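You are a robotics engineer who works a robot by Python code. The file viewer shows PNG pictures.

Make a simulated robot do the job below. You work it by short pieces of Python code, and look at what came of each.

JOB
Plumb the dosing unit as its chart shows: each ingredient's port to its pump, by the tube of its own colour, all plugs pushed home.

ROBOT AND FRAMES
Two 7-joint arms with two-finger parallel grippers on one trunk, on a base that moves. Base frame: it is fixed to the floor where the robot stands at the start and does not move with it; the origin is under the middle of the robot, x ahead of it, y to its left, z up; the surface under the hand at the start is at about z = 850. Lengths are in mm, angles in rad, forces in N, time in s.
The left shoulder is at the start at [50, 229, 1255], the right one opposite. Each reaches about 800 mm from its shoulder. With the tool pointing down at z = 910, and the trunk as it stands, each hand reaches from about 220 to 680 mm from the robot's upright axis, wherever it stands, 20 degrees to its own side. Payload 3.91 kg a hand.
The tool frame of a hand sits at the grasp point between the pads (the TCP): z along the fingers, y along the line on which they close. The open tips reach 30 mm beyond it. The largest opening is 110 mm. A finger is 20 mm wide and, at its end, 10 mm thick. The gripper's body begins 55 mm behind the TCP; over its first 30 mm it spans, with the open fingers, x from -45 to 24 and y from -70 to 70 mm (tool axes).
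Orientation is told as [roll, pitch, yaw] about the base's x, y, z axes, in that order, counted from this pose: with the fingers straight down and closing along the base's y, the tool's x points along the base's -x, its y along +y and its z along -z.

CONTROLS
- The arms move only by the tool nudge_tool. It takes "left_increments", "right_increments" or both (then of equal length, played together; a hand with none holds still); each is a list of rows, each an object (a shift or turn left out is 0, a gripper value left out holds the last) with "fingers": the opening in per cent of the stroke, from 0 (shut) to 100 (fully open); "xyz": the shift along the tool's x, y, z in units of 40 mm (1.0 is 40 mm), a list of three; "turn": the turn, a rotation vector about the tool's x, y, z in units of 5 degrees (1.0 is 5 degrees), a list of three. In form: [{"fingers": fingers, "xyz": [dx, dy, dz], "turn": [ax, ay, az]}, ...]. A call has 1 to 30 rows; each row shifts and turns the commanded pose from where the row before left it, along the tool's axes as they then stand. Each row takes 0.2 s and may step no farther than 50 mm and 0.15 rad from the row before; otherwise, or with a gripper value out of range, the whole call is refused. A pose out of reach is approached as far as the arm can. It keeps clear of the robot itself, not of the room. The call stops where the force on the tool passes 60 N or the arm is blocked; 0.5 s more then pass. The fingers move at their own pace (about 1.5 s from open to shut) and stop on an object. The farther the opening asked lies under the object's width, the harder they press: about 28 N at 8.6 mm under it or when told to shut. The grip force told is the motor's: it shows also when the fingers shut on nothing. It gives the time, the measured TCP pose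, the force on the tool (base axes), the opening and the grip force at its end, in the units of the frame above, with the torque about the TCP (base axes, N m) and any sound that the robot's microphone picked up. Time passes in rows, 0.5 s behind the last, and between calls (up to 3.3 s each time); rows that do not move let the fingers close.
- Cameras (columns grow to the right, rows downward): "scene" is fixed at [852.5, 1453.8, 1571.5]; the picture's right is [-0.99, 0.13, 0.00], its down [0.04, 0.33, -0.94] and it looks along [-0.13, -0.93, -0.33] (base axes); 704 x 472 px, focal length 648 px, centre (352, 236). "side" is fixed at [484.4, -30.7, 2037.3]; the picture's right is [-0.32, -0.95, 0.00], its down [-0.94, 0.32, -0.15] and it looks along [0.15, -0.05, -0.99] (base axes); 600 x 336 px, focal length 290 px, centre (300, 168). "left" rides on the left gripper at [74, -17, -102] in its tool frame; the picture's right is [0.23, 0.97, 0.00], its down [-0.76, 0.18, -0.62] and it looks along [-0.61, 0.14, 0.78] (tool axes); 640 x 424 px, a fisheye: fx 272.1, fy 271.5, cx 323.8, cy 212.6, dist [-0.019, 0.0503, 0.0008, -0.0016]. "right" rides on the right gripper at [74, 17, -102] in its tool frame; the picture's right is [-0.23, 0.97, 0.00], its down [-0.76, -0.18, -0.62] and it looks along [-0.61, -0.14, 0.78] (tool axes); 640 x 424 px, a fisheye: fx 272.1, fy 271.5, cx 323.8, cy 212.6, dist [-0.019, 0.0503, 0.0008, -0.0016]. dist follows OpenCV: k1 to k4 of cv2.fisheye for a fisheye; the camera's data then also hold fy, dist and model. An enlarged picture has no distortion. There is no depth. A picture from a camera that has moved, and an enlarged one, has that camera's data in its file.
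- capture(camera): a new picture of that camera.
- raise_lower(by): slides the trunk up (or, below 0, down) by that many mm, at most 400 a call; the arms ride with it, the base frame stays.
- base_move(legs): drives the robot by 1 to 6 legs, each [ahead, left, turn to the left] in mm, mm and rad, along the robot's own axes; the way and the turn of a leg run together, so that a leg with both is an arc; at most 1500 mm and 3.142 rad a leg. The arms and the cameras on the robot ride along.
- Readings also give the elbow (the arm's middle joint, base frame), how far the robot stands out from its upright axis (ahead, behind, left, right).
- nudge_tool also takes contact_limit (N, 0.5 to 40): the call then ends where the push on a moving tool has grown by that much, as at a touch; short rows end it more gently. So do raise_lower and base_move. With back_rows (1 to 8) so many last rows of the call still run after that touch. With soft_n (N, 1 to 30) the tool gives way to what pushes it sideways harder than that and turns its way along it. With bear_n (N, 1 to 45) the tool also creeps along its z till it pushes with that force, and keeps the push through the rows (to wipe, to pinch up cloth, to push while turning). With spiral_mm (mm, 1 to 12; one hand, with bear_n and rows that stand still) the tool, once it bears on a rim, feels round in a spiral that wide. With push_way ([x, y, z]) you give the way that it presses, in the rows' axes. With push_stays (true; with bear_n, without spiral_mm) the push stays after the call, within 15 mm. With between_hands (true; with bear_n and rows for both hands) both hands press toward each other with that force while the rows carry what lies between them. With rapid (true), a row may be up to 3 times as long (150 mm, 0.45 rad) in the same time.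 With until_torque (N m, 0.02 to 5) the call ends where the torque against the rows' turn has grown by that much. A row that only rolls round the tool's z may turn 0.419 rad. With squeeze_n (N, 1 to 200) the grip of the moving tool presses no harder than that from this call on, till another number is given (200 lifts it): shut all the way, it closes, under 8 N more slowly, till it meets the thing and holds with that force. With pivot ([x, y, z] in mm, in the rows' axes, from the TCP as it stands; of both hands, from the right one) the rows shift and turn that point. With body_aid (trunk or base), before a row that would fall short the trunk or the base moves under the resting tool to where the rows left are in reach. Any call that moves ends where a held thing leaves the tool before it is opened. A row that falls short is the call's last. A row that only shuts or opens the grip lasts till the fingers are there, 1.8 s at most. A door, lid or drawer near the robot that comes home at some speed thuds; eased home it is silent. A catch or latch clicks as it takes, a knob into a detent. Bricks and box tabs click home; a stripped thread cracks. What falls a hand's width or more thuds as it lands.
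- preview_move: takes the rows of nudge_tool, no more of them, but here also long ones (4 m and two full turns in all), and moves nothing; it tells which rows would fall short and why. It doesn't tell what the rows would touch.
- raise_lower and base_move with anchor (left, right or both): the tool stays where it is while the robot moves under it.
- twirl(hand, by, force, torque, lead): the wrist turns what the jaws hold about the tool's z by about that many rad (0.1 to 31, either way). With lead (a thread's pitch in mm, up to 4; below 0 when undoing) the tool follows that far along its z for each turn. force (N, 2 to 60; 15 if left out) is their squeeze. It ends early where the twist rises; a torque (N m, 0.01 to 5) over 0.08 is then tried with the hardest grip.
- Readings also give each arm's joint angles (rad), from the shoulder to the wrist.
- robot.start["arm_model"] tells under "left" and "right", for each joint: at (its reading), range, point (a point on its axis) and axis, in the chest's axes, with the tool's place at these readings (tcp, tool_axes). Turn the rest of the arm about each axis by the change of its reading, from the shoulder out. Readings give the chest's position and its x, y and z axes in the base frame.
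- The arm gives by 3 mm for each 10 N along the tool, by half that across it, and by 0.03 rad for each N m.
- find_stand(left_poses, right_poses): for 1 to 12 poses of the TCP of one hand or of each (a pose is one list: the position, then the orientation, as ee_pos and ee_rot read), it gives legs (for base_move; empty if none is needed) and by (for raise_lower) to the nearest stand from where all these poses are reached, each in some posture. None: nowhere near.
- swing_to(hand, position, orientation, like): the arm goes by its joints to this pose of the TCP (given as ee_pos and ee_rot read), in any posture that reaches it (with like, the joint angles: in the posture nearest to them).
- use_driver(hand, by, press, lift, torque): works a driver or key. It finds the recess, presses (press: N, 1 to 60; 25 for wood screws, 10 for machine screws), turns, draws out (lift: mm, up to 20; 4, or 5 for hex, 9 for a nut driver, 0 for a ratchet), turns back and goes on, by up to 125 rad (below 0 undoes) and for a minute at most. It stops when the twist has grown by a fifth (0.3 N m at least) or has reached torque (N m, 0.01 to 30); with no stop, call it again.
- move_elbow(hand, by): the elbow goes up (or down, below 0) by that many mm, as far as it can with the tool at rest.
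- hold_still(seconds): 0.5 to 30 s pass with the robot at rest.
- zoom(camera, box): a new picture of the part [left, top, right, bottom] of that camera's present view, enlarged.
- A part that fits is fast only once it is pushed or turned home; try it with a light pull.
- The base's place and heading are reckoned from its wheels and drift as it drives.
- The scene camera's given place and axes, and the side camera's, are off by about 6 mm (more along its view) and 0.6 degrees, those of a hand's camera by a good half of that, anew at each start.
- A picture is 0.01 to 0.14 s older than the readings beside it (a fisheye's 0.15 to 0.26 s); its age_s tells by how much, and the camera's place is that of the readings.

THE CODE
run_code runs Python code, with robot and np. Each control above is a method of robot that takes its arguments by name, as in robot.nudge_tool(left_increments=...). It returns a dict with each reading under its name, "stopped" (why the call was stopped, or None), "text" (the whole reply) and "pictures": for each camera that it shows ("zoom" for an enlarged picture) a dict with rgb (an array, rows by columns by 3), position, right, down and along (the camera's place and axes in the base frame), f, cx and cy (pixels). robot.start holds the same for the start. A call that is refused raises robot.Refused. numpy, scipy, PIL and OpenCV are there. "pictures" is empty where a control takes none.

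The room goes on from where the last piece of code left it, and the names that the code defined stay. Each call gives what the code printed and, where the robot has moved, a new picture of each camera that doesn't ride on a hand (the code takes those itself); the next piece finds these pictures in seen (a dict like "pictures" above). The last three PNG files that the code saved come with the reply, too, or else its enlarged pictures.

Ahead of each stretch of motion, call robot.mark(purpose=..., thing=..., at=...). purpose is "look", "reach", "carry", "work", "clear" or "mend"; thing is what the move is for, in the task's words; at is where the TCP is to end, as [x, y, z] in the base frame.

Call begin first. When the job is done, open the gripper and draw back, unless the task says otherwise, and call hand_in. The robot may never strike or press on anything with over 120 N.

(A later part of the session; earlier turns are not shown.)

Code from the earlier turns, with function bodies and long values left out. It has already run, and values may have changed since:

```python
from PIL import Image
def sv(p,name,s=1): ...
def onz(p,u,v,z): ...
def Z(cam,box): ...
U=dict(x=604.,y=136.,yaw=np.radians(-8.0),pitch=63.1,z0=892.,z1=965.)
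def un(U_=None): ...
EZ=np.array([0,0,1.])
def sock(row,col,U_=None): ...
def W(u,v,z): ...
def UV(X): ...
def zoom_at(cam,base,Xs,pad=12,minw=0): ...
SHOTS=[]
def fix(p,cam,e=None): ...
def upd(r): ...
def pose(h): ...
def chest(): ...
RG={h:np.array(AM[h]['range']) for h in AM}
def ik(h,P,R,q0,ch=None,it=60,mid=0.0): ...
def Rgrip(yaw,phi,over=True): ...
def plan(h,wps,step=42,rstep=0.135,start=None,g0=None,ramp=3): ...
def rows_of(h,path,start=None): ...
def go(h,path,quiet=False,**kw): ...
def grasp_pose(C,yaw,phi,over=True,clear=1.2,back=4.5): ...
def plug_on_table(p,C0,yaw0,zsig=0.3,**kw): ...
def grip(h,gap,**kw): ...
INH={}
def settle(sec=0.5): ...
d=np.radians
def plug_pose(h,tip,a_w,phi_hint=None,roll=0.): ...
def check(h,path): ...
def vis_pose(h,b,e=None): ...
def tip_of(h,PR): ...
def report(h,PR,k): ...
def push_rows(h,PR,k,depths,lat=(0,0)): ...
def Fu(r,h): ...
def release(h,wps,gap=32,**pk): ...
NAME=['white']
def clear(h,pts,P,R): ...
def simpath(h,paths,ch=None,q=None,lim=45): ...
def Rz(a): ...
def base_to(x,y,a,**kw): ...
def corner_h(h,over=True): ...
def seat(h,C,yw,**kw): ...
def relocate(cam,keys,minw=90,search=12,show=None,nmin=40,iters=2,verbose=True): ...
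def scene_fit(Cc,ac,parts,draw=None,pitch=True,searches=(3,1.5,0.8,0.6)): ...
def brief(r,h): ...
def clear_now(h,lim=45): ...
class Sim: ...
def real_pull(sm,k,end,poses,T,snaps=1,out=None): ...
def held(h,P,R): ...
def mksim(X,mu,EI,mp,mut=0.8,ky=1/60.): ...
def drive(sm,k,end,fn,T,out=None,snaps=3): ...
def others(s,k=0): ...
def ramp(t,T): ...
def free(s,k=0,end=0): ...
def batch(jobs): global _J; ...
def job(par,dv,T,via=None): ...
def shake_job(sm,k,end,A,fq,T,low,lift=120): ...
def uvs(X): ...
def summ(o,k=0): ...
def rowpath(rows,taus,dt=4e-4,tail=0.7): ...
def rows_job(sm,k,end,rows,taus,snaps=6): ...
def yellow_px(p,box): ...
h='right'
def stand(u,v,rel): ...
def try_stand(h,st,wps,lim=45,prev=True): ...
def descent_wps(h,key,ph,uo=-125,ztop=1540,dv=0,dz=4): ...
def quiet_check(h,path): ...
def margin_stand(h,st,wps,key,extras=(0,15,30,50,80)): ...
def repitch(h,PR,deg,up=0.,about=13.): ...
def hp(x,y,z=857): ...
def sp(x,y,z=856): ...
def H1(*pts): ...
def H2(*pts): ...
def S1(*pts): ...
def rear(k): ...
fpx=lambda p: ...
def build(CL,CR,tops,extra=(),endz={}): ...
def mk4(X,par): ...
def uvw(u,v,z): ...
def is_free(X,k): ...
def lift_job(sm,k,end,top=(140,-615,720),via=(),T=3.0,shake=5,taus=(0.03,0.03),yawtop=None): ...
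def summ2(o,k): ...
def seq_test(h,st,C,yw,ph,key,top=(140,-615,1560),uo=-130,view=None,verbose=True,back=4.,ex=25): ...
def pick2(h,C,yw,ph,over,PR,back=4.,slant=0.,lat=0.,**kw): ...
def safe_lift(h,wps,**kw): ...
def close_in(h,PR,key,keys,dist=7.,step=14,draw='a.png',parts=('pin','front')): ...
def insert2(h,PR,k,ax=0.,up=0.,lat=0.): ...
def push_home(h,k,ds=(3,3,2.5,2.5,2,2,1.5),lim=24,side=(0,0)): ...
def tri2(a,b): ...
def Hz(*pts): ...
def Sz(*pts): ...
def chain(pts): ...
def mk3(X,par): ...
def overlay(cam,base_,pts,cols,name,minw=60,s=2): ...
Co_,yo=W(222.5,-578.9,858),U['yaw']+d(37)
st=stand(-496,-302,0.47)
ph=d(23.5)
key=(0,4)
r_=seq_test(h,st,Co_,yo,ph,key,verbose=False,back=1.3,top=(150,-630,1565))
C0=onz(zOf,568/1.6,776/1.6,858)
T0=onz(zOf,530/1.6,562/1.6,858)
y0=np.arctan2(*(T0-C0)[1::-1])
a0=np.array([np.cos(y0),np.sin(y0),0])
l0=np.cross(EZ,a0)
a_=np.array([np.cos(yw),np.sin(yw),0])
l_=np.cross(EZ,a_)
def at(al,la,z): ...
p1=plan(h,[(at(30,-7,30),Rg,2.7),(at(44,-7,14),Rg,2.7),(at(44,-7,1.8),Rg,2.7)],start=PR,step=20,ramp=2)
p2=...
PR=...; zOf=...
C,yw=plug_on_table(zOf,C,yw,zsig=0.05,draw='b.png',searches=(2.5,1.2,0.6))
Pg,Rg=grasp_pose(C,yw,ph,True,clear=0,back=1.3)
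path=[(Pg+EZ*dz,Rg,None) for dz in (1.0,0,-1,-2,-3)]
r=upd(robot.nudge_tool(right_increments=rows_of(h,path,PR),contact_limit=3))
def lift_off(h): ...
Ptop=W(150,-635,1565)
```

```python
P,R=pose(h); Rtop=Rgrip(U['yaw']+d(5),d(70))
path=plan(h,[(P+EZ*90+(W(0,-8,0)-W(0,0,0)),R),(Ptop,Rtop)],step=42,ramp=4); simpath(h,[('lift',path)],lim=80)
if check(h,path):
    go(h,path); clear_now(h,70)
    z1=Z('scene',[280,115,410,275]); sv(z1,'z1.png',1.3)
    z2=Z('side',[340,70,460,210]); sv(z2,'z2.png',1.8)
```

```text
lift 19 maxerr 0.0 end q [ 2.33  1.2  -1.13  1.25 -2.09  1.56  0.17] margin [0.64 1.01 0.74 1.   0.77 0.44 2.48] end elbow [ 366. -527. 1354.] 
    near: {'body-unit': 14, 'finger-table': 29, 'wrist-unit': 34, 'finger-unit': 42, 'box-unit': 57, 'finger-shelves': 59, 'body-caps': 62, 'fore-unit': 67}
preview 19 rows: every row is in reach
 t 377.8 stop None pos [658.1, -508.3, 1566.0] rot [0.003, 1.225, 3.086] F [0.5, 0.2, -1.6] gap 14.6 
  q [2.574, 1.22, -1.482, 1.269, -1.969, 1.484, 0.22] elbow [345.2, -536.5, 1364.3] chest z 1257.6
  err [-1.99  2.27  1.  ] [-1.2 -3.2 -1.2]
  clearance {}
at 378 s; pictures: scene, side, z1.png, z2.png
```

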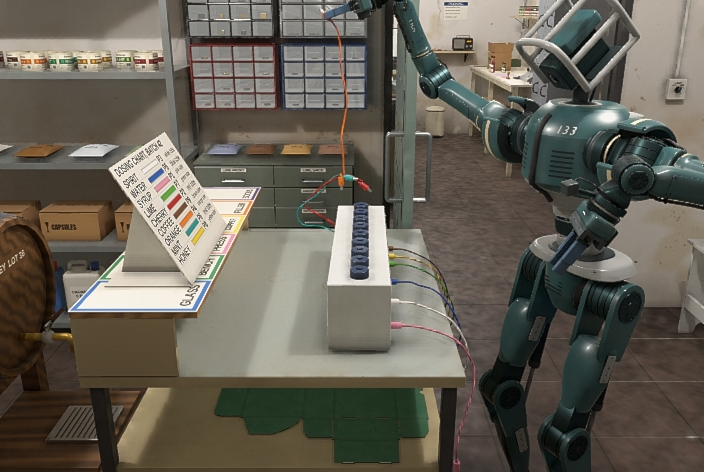

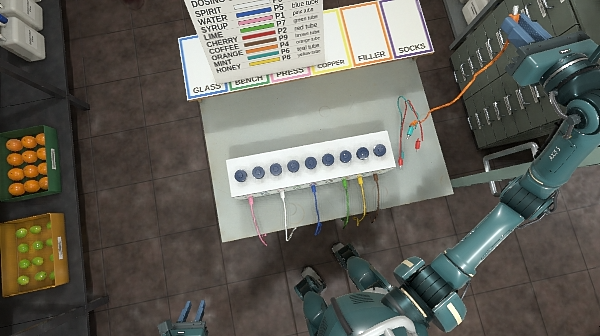

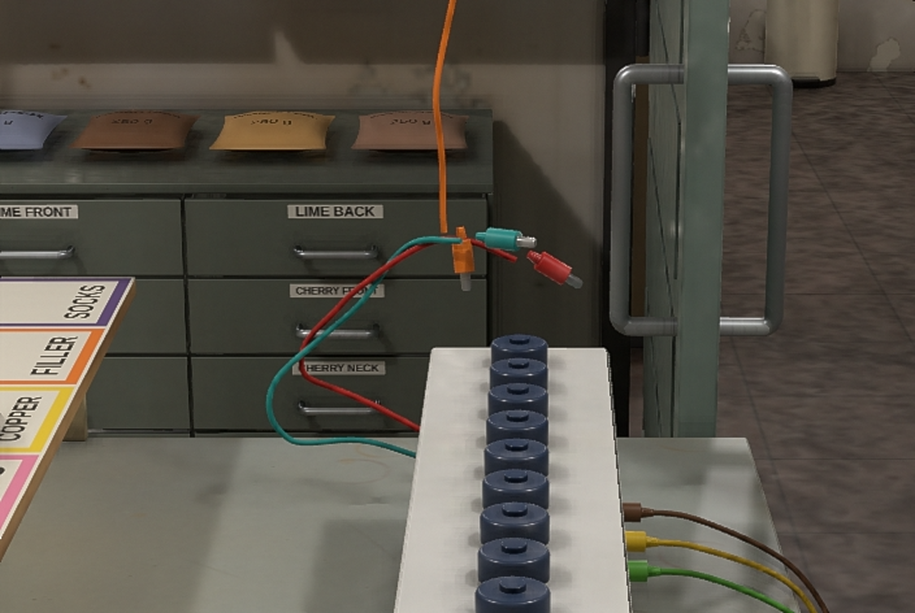

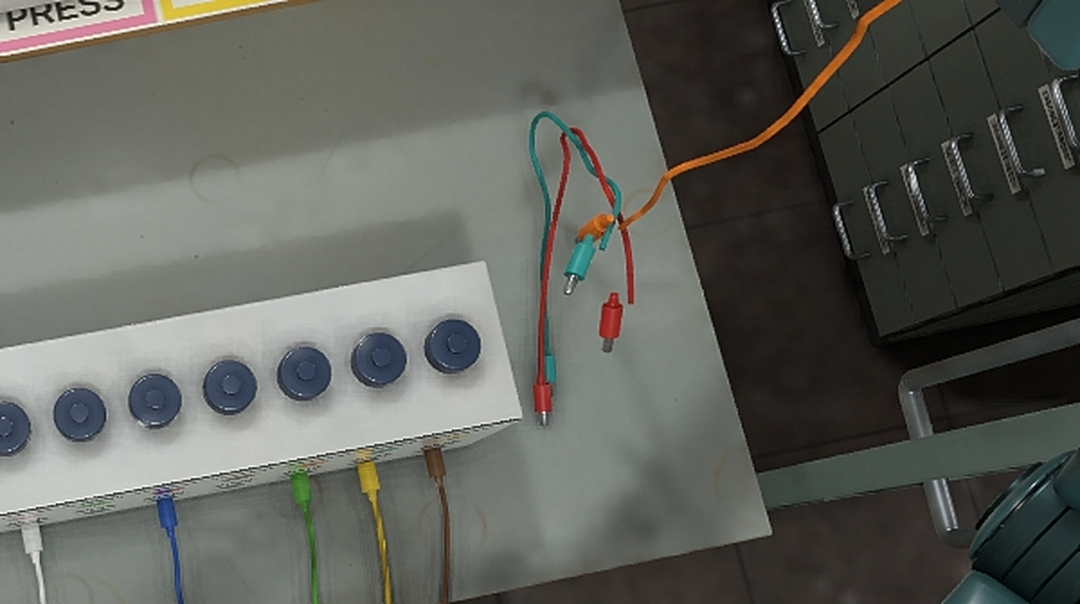

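```python
def postures(h,P,R,ch,n=40,seed=0):
    rng=np.random.default_rng(seed); lo,hi=RG[h].T; out=[]
    for i in range(n):
        q,e,er,pts=ik(h,P,R,lo+(hi-lo)*rng.uniform(0.1,0.9,7),ch,it=50,mid=0.15)
        if e<1 and er<0.01 and not any(np.abs(q-o[0]).max()<0.5 for o in out): out.append((q,pts))
    return out
print(RG[h].T); ch=chest()
for yy in (150,180,210):
    for ov in (True,False):
        Pg,Rg=grasp_pose(W(70,-650,858),U['yaw']+d(yy),d(24),ov,clear=0,back=1.3)
        for q,pts in postures(h,Pg,Rg,ch,n=14)[:3]:
            mg=np.minimum(q-RG[h][:,0],RG[h][:,1]-q).min(); print(yy,ov,q,'m %.2f'%mg,'elbow',UV(pts[3]).round(),{'%s-%s'%k:int(v) for k,v in clear(h,pts,Pg,Rg).items() if v<40 and k[0]!='finger'})
z1=Z('scene',[285,150,385,240]); sv(z1,'z1.png',1.4)
```

```text
[[-1.15 -0.4  -2.57  0.03 -2.86 -2.01 -3.  ]
 [ 2.97  2.57  2.57  2.51  2.86  2.01  3.  ]]
150 True [ 0.66  1.17 -0.89  0.86 -1.46  1.58 -2.59] m 0.41 elbow [-137. -692. 1159.] {}
150 False [ 1.06  1.22 -1.61  0.86 -1.12  1.43  0.5 ] m 0.58 elbow [-120. -688. 1196.] {}
180 True [ 1.18  0.3   1.77  0.89 -1.61 -1.59 -0.75] m 0.42 elbow [ -58. -460. 1144.] {'fore-caps': 28}
180 False [ 1.13  1.16 -1.66  0.89 -1.31  1.49  0.14] m 0.52 elbow [-108. -674. 1195.] {}
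180 False [ 0.72  1.12 -0.92  0.9  -1.68  1.66  0.16] m 0.34 elbow [-126. -677. 1153.] {}
180 False [ 1.22  0.3   1.83  0.9   1.45  1.55 -0.75] m 0.46 elbow [ -55. -460. 1153.] {'fore-caps': 33}
210 True [ 0.89  0.16  1.26  1.07 -1.18 -1.72 -1.2 ] m 0.29 elbow [-102. -437. 1072.] {'fore-unit': 7, 'wrist-unit': 21, 'body-unit': 13, 'box-unit': 36, 'fore-caps': -10}
210 False [ 1.16  1.18 -1.69  1.07 -1.54  1.47 -0.16] m 0.54 elbow [-109. -676. 1200.] {'fore-unit': 29, 'wrist-unit': 21, 'body-unit': 13}
210 False [ 0.72  1.13 -0.96  1.07 -1.85  1.66 -0.18] m 0.35 elbow [-129. -681. 1154.] {'fore-unit': 29, 'wrist-unit': 21, 'body-unit': 13}
210 False [ 1.15  0.14  1.68  1.07 -1.63 -1.45  1.9 ] m 0.54 elbow [ -71. -413. 1132.] {'fore-unit': 20, 'wrist-unit': 21, 'body-unit': 13, 'fore-caps': 8}
at 381 s; pictures: z1.png
```

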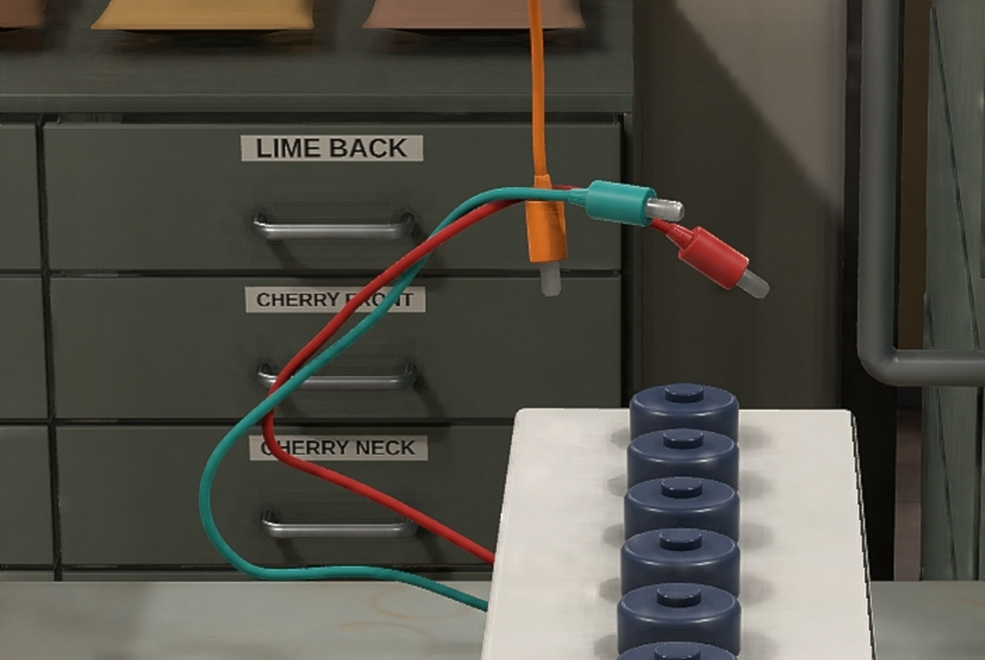

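```python
P,R=pose(h); path=[(P-EZ*135,R,None),(P,R,None)]*4
simpath(h,[('dn',[(P-EZ*z_,R,None) for z_ in (45,90,135)])],lim=110)
if check(h,path[:2]):
    robot.mark(purpose='work',thing='shake the orange tube free of the red and teal ones',at=[float(v) for v in P])
    r=upd(robot.nudge_tool(right_increments=rows_of(h,path),rapid=True)); brief(r,h)
    z1=Z('scene',[280,115,410,275]); sv(z1,'z1.png',1.3)
    z2=Z('side',[340,70,460,210]); sv(z2,'z2.png',1.8)
```

```text
dn 3 maxerr 0.0 end q [ 2.05  1.59 -1.2   1.72 -1.99  1.3   0.4 ] margin [0.59 0.98 1.24 0.79 0.86 0.54 2.61] end elbow [ 299. -581. 1270.] 
    near: {'elbow-door': 79, 'upper-door': 87, 'fore-door': 95}
preview 2 rows: every row is in reach
 t 384.4 stop None pos [655.6, -507.8, 1570.2] rot [0.012, 1.227, 3.096] F [-0.9, 0.3, 0.0] gap 14.6 
  q [2.56, 1.211, -1.45, 1.264, -1.983, 1.497, 0.215] elbow [350.5, -535.1, 1367.7] chest z 1258.4
  > heard: thud
at 385 s; pictures: scene, side, z1.png, z2.png
```

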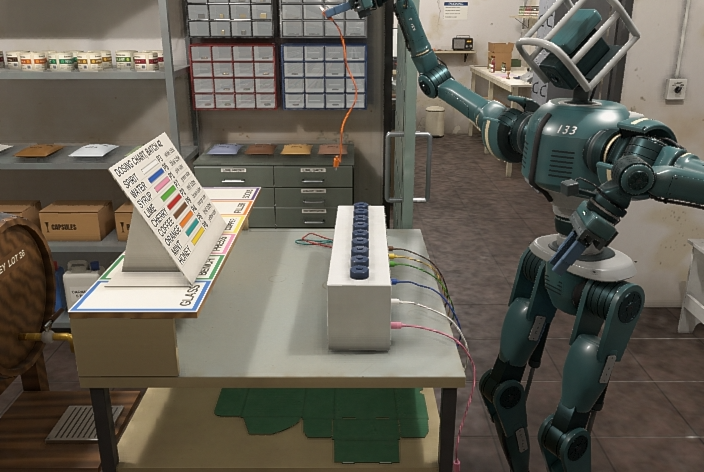

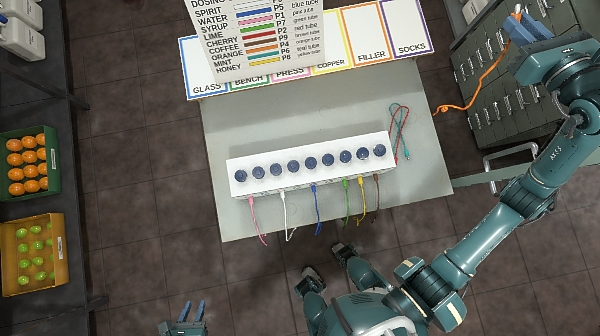

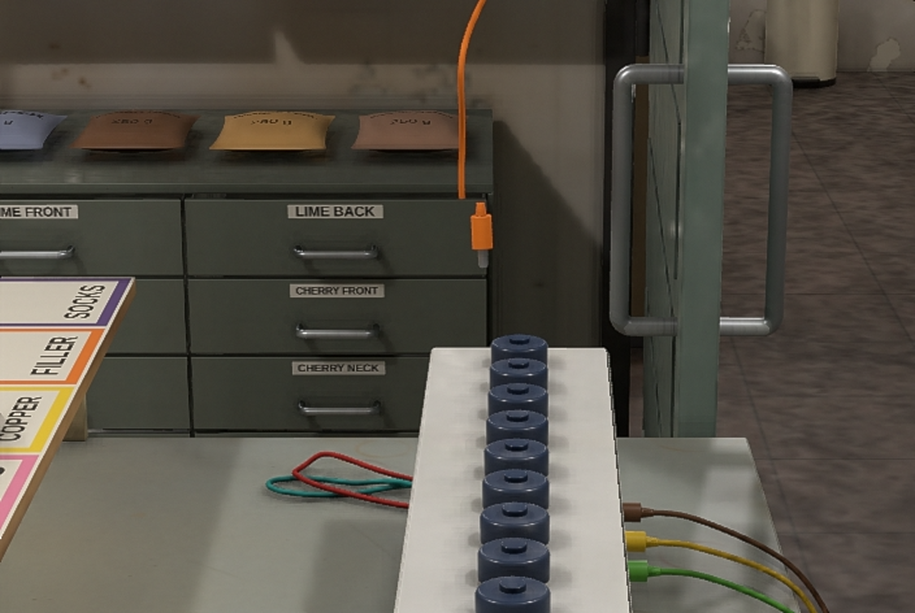

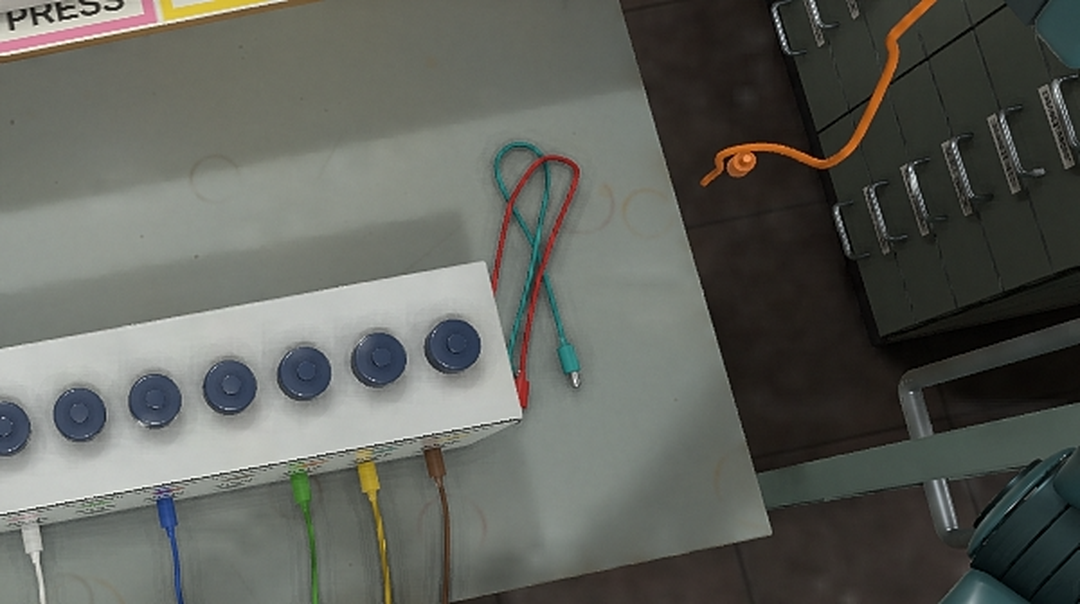

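```python
key=(0,4); NAME[0]='orange'
wps=descent_wps(h,key,d(24),uo=-130,ztop=1555)
pA=plan(h,[(W(-30,-430,1572),Rgrip(U['yaw'],d(72))),wps[0]],step=38,ramp=4); pB=plan(h,wps[1:],start=pA[-1][:2],step=40,ramp=3)
simpath(h,[('over',pA),('desc',pB)],lim=50); n,t=un()
robot.mark(purpose='carry',thing='orange tube to pump P4',at=[float(v) for v in wps[-1][0]])
def col_px(p,box,fn):
    im=p['rgb'].astype(float); m=fn(im[...,0],im[...,1],im[...,2]).astype(np.uint8); mm=np.zeros_like(m); mm[box[1]:box[3],box[0]:box[2]]=1; m*=mm
    vs,us=np.nonzero(m)
    if not len(vs): return (np.nan,np.nan)
    k=vs>vs.max()-8; return us[k].mean(),vs[k].mean()
if check(h,pA+pB+[plug_pose(h,sock(*key)+n*17-EZ*10,n)+(None,)]):
    go(h,pA)
    ims=[robot.capture(camera='side')['pictures']['side']['rgb'][150:290,240:380] for i in range(18)]
    mx=np.max([np.clip(i_[...,0].astype(int)-i_[...,2],0,255) for i_ in ims],0).astype(np.uint8); o=ims[-1].copy(); o[mx>90]=(255,120,0); Image.fromarray(o).resize((700,700)).save('a.png')
```

```text
over 17 maxerr 0.0 end q [ 2.8   0.19 -1.69  1.53 -1.63  1.89  1.49] margin [0.16 0.59 0.88 0.67 0.79 0.05 1.51] end elbow [ 304. -294. 1548.] 
    near: {}
desc 19 maxerr 0.0 end q [ 1.38  0.42 -1.91  1.9  -2.25  1.44  2.11] margin [0.17 0.6  0.61 0.35 0.61 0.11 0.69] end elbow [ 495. -302. 1196.] 
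    near: {'finger-table': 38, 'cam-unit': 43}
preview 37 rows: every row is in reach
 t 389.0 stop None pos [449.1, -30.4, 1552.1] rot [0.006, 1.22, 3.0] F [-0.6, -0.3, -0.2] gap 14.6 
  q [2.719, 0.201, -1.592, 1.532, -1.712, 1.976, 1.485] elbow [321.1, -288.5, 1539.7] chest z 1255.3
  err [ 1.95 -1.05 -2.9 ] [-1.8  2.  -2.8]
at 390 s; pictures: scene, side, a.png
```

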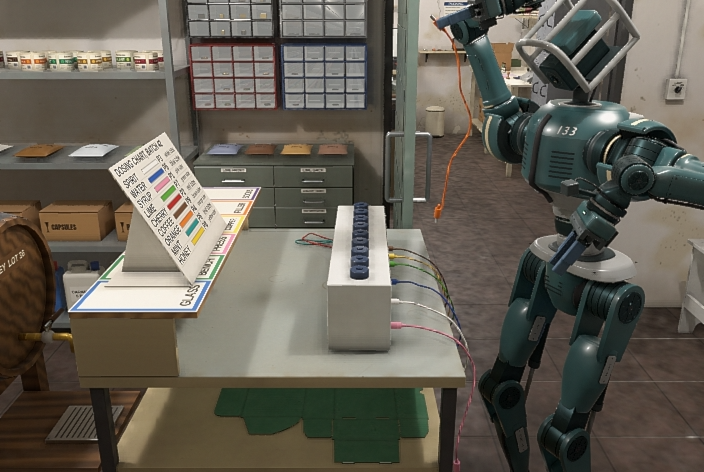

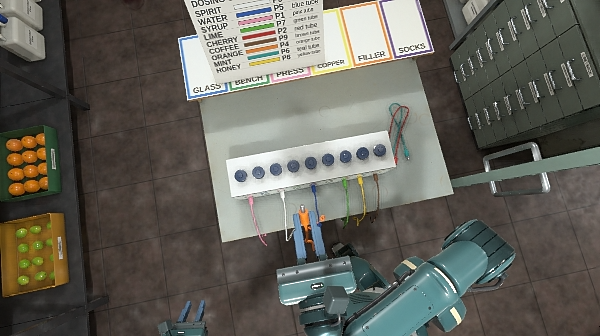

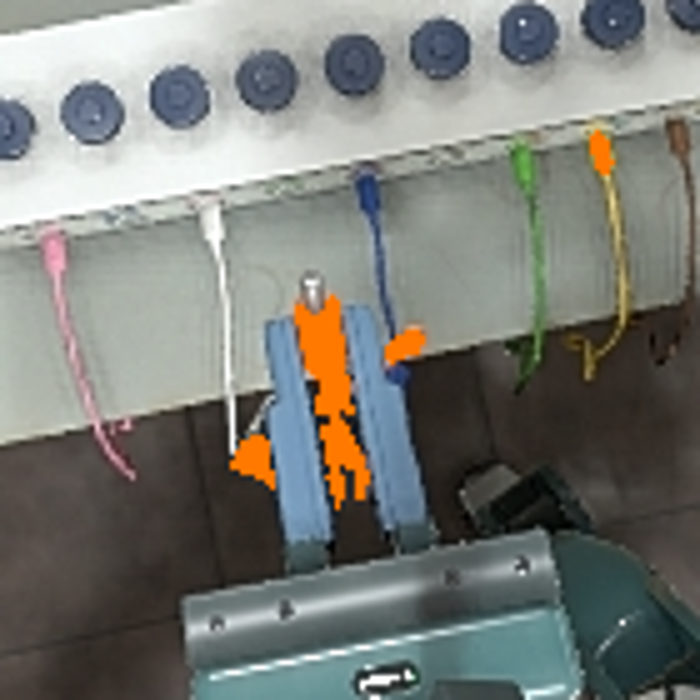

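```python
settle(8)
pB=plan(h,wps[1:],step=40,ramp=3)
if check(h,pB+[plug_pose(h,sock(*key)+n*17-EZ*10,n)+(None,)]):
    go(h,pB); settle(); si,b=relocate(h,[(0,4),(0,2),(0,6),(1,4),(1,3),(1,5),(1,2)],iters=3); PR=vis_pose(h,b,SHOTS[si]['e']); report(h,PR,key); report(h,pose(h),key); sv(b,'b.png',1.3)
    tp,aw=tip_of(h,PR); x=scene_fit(tp-28*aw,aw,('pin','front'),draw='a.png',pitch=True)
```

```text
preview 20 rows: every row is in reach
 t 405.7 stop None pos [502.0, -35.0, 919.2] rot [-0.005, 0.406, 3.004] F [-0.5, 0.7, 0.5] gap 14.6 
  q [1.66, 0.279, -2.229, 1.89, -2.084, 1.176, 2.279] elbow [500.8, -259.2, 1276.4] chest z 1257.8
  err [ 2.65  2.45 -1.27] [ 4.4 -1.6 -0.2]
right (0, 4) [-0. -0.] n70; (0, 2) [-0.1 -0. ] n72; (0, 6) [-0.1 -0.1] n71; (1, 3) [-0.2 -0.1] n72; (1, 2) [-0.1 -0.1] n70
  U x,y,yaw 603.0 139.3 -0.1449 z0 891.9 e [-0.01  0.02 -0.07 -0.08 -0.61 -0.17]
tip-socket (in,left,up) [-37.71   1.9    3.82] axis yaw,pitch deg [0.02 0.  ]
tip-socket (in,left,up) [-37.72   2.91   3.18] axis yaw,pitch deg [0.01 0.05]
scene fit up,axial [-0.73 -1.1 ] pitch deg -2.4 11 16
at 410 s; pictures: scene, side, b.png, a.png
```

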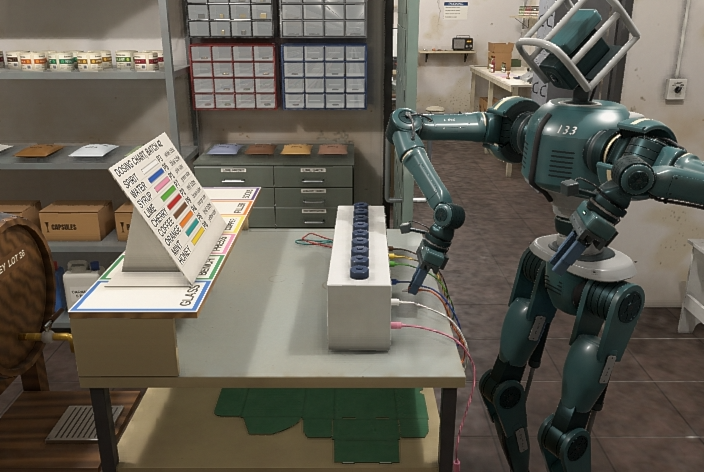

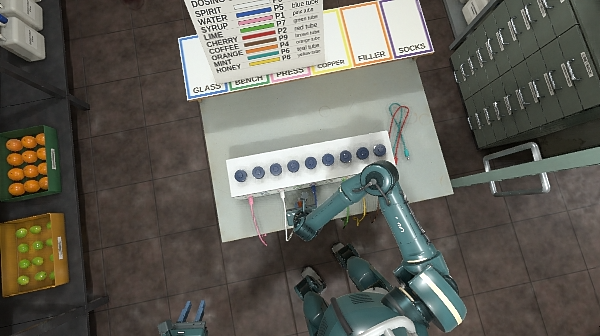

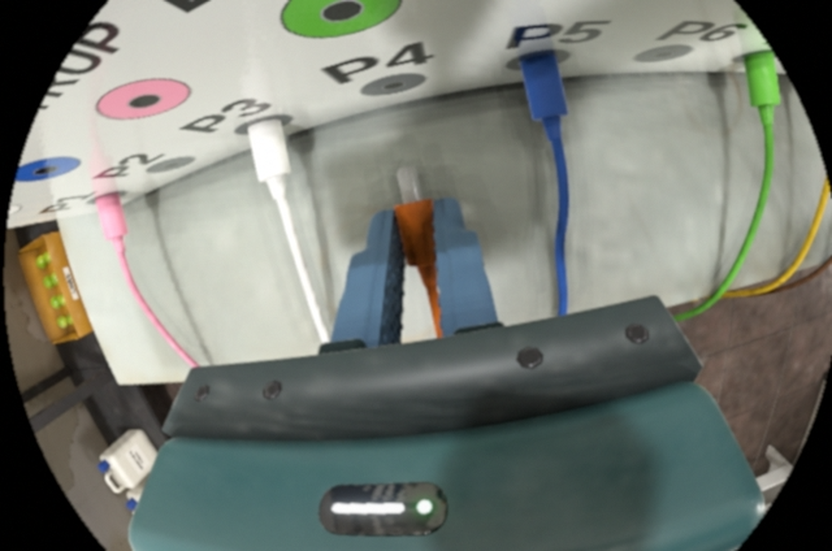

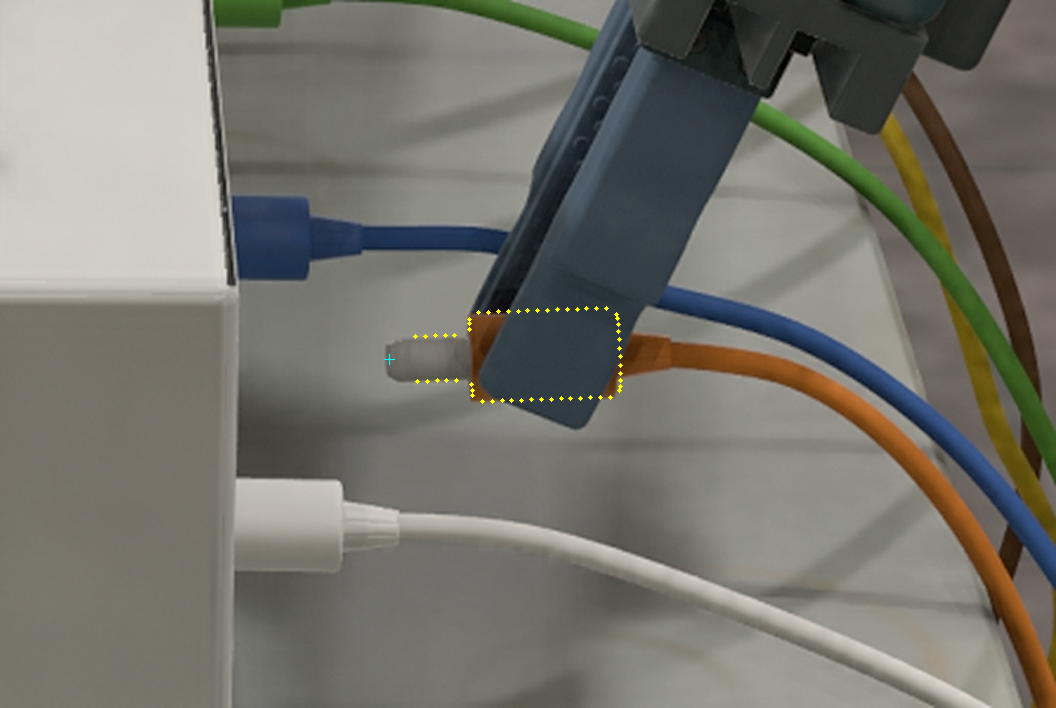

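```python
repitch(h,PR,-1.9,up=0.45,about=20.)
PR=close_in(h,PR,key,[(0,4),(0,2),(0,6),(1,4),(1,3)])
def insert2(h,PR,k,ax=0.,up=0.,lat=0.):
    n,t=un(); tp,_=tip_of(h,PR); d0=(tp-sock(*k))@n+ax
    robot.mark(purpose='work',thing=NAME[0]+' plug into '+('port %d'%k[1] if k[0] else 'pump P%d'%k[1]),at=[float(v) for v in plug_pose(h,sock(*k)+n*15,n)[0]])
    ds=list(np.arange(min(d0+1.5,-2.5),-2.4,4.))+[-1.5,1.5,4.5,7.5]; P0=pose(h)[0]
    r=upd(robot.nudge_tool(**{h+'_increments':push_rows(h,PR,k,[x-ax for x in ds],lat=(lat,up))},contact_limit=8)); dep=d0+(pose(h)[0]-P0)@n; F=Fu(r,h)
    print('feel: stop',bool(r['stopped']),'F',F,'depth %.1f'%dep); report(h,pose(h),k)
    if r['stopped'] and (dep<1.8 or (dep<4.5 and F[0]<-3)): return False
    rest=22.5-dep; ds=[3]*int((rest-8.5)//3); ds=ds+[x*(rest-sum(ds))/8.5 for x in(2.5,2.5,2,1.5)]
    return push_home(h,k,ds=ds,side=np.clip(np.array(F[1:])*0.15,-0.8,0.8))
tp,aw=tip_of(h,PR); dd=tp-sock(*key)
if abs(dd@t)<2.5 and abs(dd[2])<2: print(insert2(h,PR,key,lat=-0.4))
z=Z('scene',[375,275,425,315]); sv(z,'c.png',1.2)
```

```text
INH (array([-0.8 , -0.42, 25.19]), array([0.91, 0.01, 0.42]))
 t 414.5 stop None pos [529.8, -39.8, 912.6] rot [0.003, 0.443, 3.01] F [-0.3, 0.4, 0.5] gap 14.6 
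  q [1.618, 0.316, -2.204, 1.822, -2.126, 1.19, 2.203] elbow [501.5, -272.4, 1261.1] chest z 1257.7
right (0, 4) [ 0.  -0.1] n67; (0, 2) [ 0.  -0.1] n70; (0, 6) [-0.1 -0.2] n67; (1, 4) [0.  0.1] n69; (1, 3) [-0.1  0.1] n55
  U x,y,yaw 602.8 139.6 -0.1442 z0 891.9 e [ 0.26 -0.11 -0.03 -0.13  0.72  0.7 ]
tip-socket (in,left,up) [-8.05  0.71 -1.16] axis yaw,pitch deg [0.03 0.3 ]
tip-socket (in,left,up) [-8.55  1.5  -2.05] axis yaw,pitch deg [0.12 0.28]
  clearance {'cam-unit': 22, 'finger-unit': 24}
scene fit up,axial [-1.36 -1.16] pitch deg -0.0 11 16
feel: stop False F [-4.74 -0.08  0.6 ] depth 6.6
tip-socket (in,left,up) [ 5.74 -0.44  0.22] axis yaw,pitch deg [ 0.02 -0.52]
 t 418.1 stop None pos [553.8, -45.1, 915.6] rot [0.006, 0.417, 3.01] F [-15.3, 0.6, 0.3] gap 14.6 
  q [1.621, 0.351, -2.196, 1.759, -2.079, 1.141, 2.094] elbow [501.7, -280.9, 1259.4] chest z 1257.0
  > heard: snap
  F(in,left,up) [-15.23  -1.61   0.3 ]
tip-socket (in,left,up) [15.5   0.01 -0.23] axis yaw,pitch deg [ 0.05 -1.21]
 t 419.2 stop None pos [553.4, -45.1, 915.1] rot [0.004, 0.433, 3.007] F [2.1, 0.3, -0.4] gap 14.6 
  q [1.62, 0.347, -2.196, 1.772, -2.103, 1.157, 2.122] elbow [502.2, -281.2, 1260.3] chest z 1256.9
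  F(in,left,up) [ 2.04  0.6  -0.4 ] T [0.01, -0.03, 0.0]
tip-socket (in,left,up) [15.48 -0.08 -0.13] axis yaw,pitch deg [-0.07 -0.29]
True
at 419 s; pictures: scene, side, a.png, b.png, c.png
```

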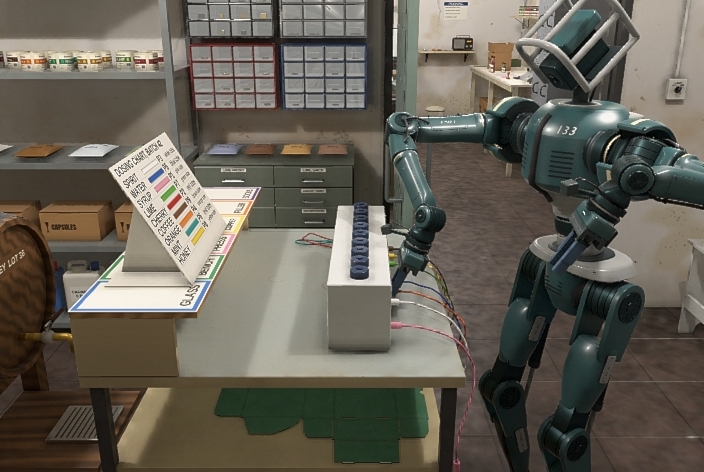

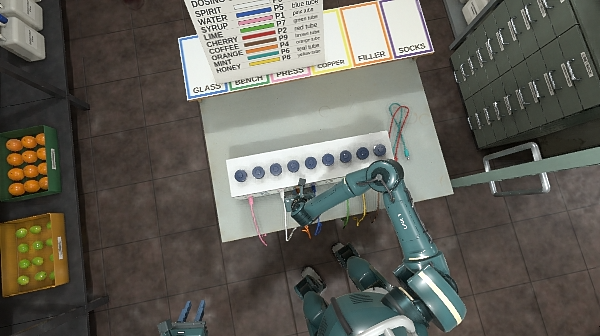

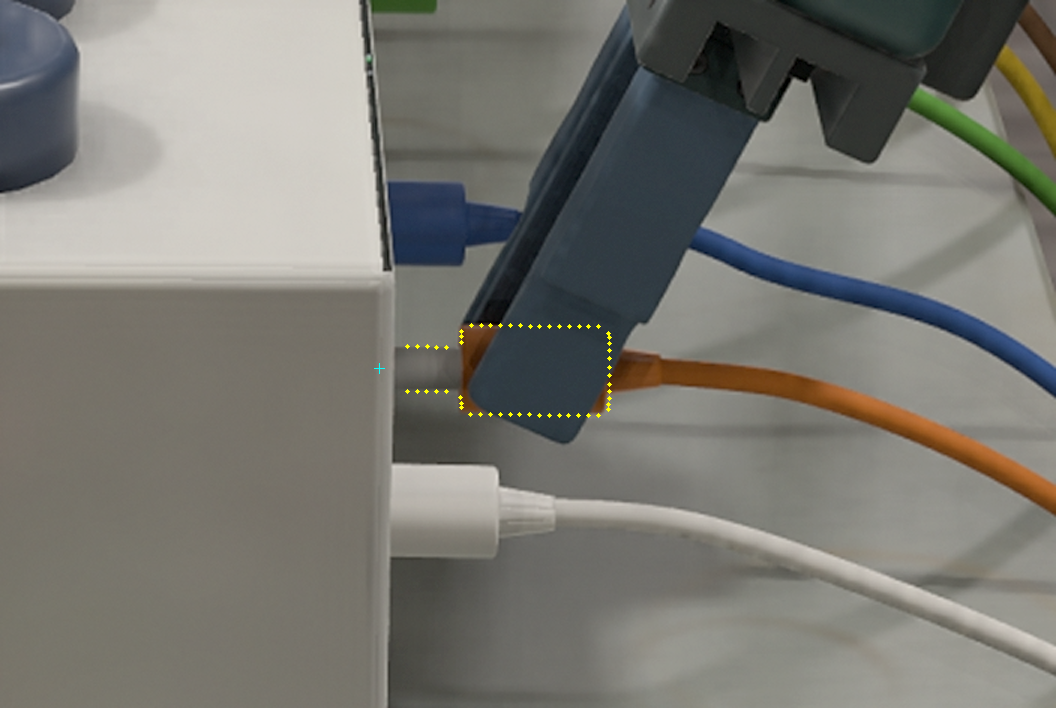

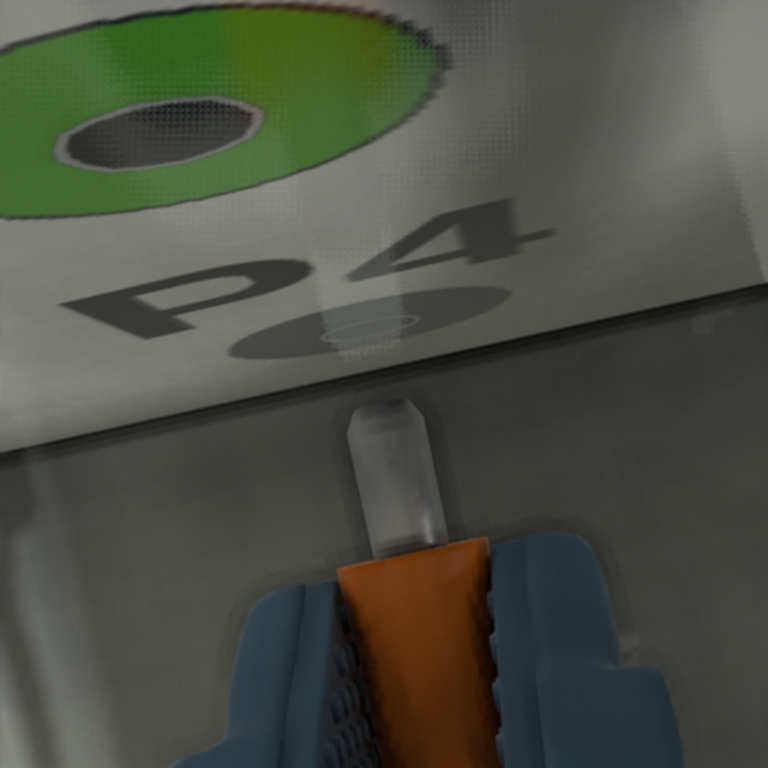

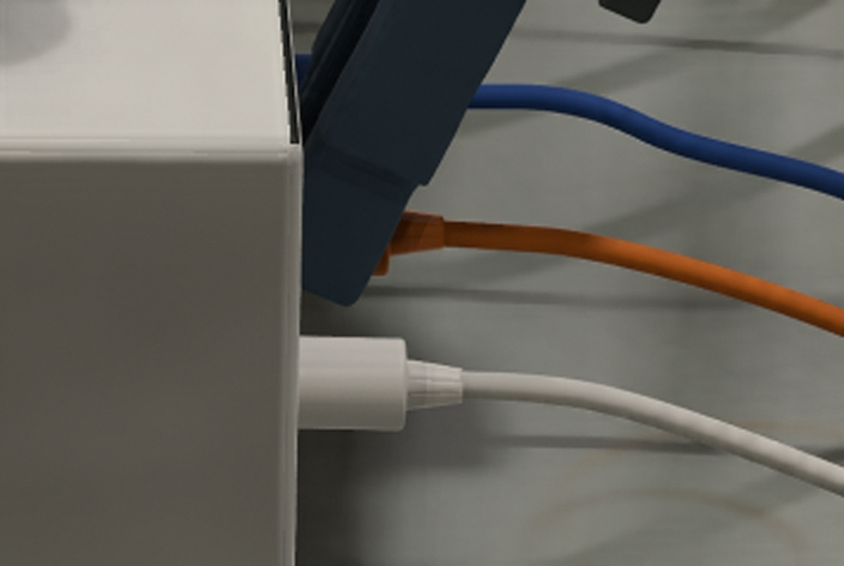

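```python
P,R=pose(h); Pv,Rv=W(25,-640,1075),Rgrip(U['yaw']-d(5),d(8))
path=release(h,[(W(-55,-212,1010),R,30),(W(-45,-420,1085),Rgrip(U['yaw'],d(15)),30),(Pv,Rv,30)]); simpath(h,[('rel',path)],lim=60)
robot.mark(purpose='clear',thing='orange plug in pump P4',at=[float(v) for v in Pv])
if check(h,path):
    go(h,path); settle(); clear_now(h,100)
    bH=robot.capture(camera=h)['pictures'][h]; sv(bH,'a.png',1.5)
    zH=zoom_at(h,fix(bH,h),np.array([W(u,v,865) for u in(0,230) for v in(-545,-720)]),pad=2); sv(zH,'b.png',1.7)
    z2=Z('side',[365,95,440,175]); sv(z2,'z2.png',2.2); zf=fix(z2,'side')
```

```text
rel 18 maxerr 0.0 end q [ 1.1   1.87 -1.19  1.94 -1.56  1.34  0.67] margin [1.24 0.7  0.55 0.12 0.63 0.45 0.97] end elbow [ 230. -595. 1297.] 
    near: {'finger-unit': 0, 'cam-unit': 18, 'cam-caps': 22, 'body-unit': 24, 'wrist-unit': 27, 'finger-table': 33, 'finger-caps': 41}
preview 18 rows: every row is in reach
 t 423.5 stop None pos [531.3, -497.7, 1074.4] rot [-0.009, 0.139, 2.907] F [0.6, 0.5, -0.2] gap 30.0 
  q [2.171, 1.89, -2.0, 1.948, -1.765, 1.658, 0.637] elbow [230.9, -594.3, 1205.2] chest z 1256.6
  err [-4.27 -0.38 -0.6 ] [ 8.8 -1.4 -1.8]
  clearance {'finger-unit': 71, 'finger-caps': 89}
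at 424 s; pictures: scene, side, a.png, b.png, z2.png
```

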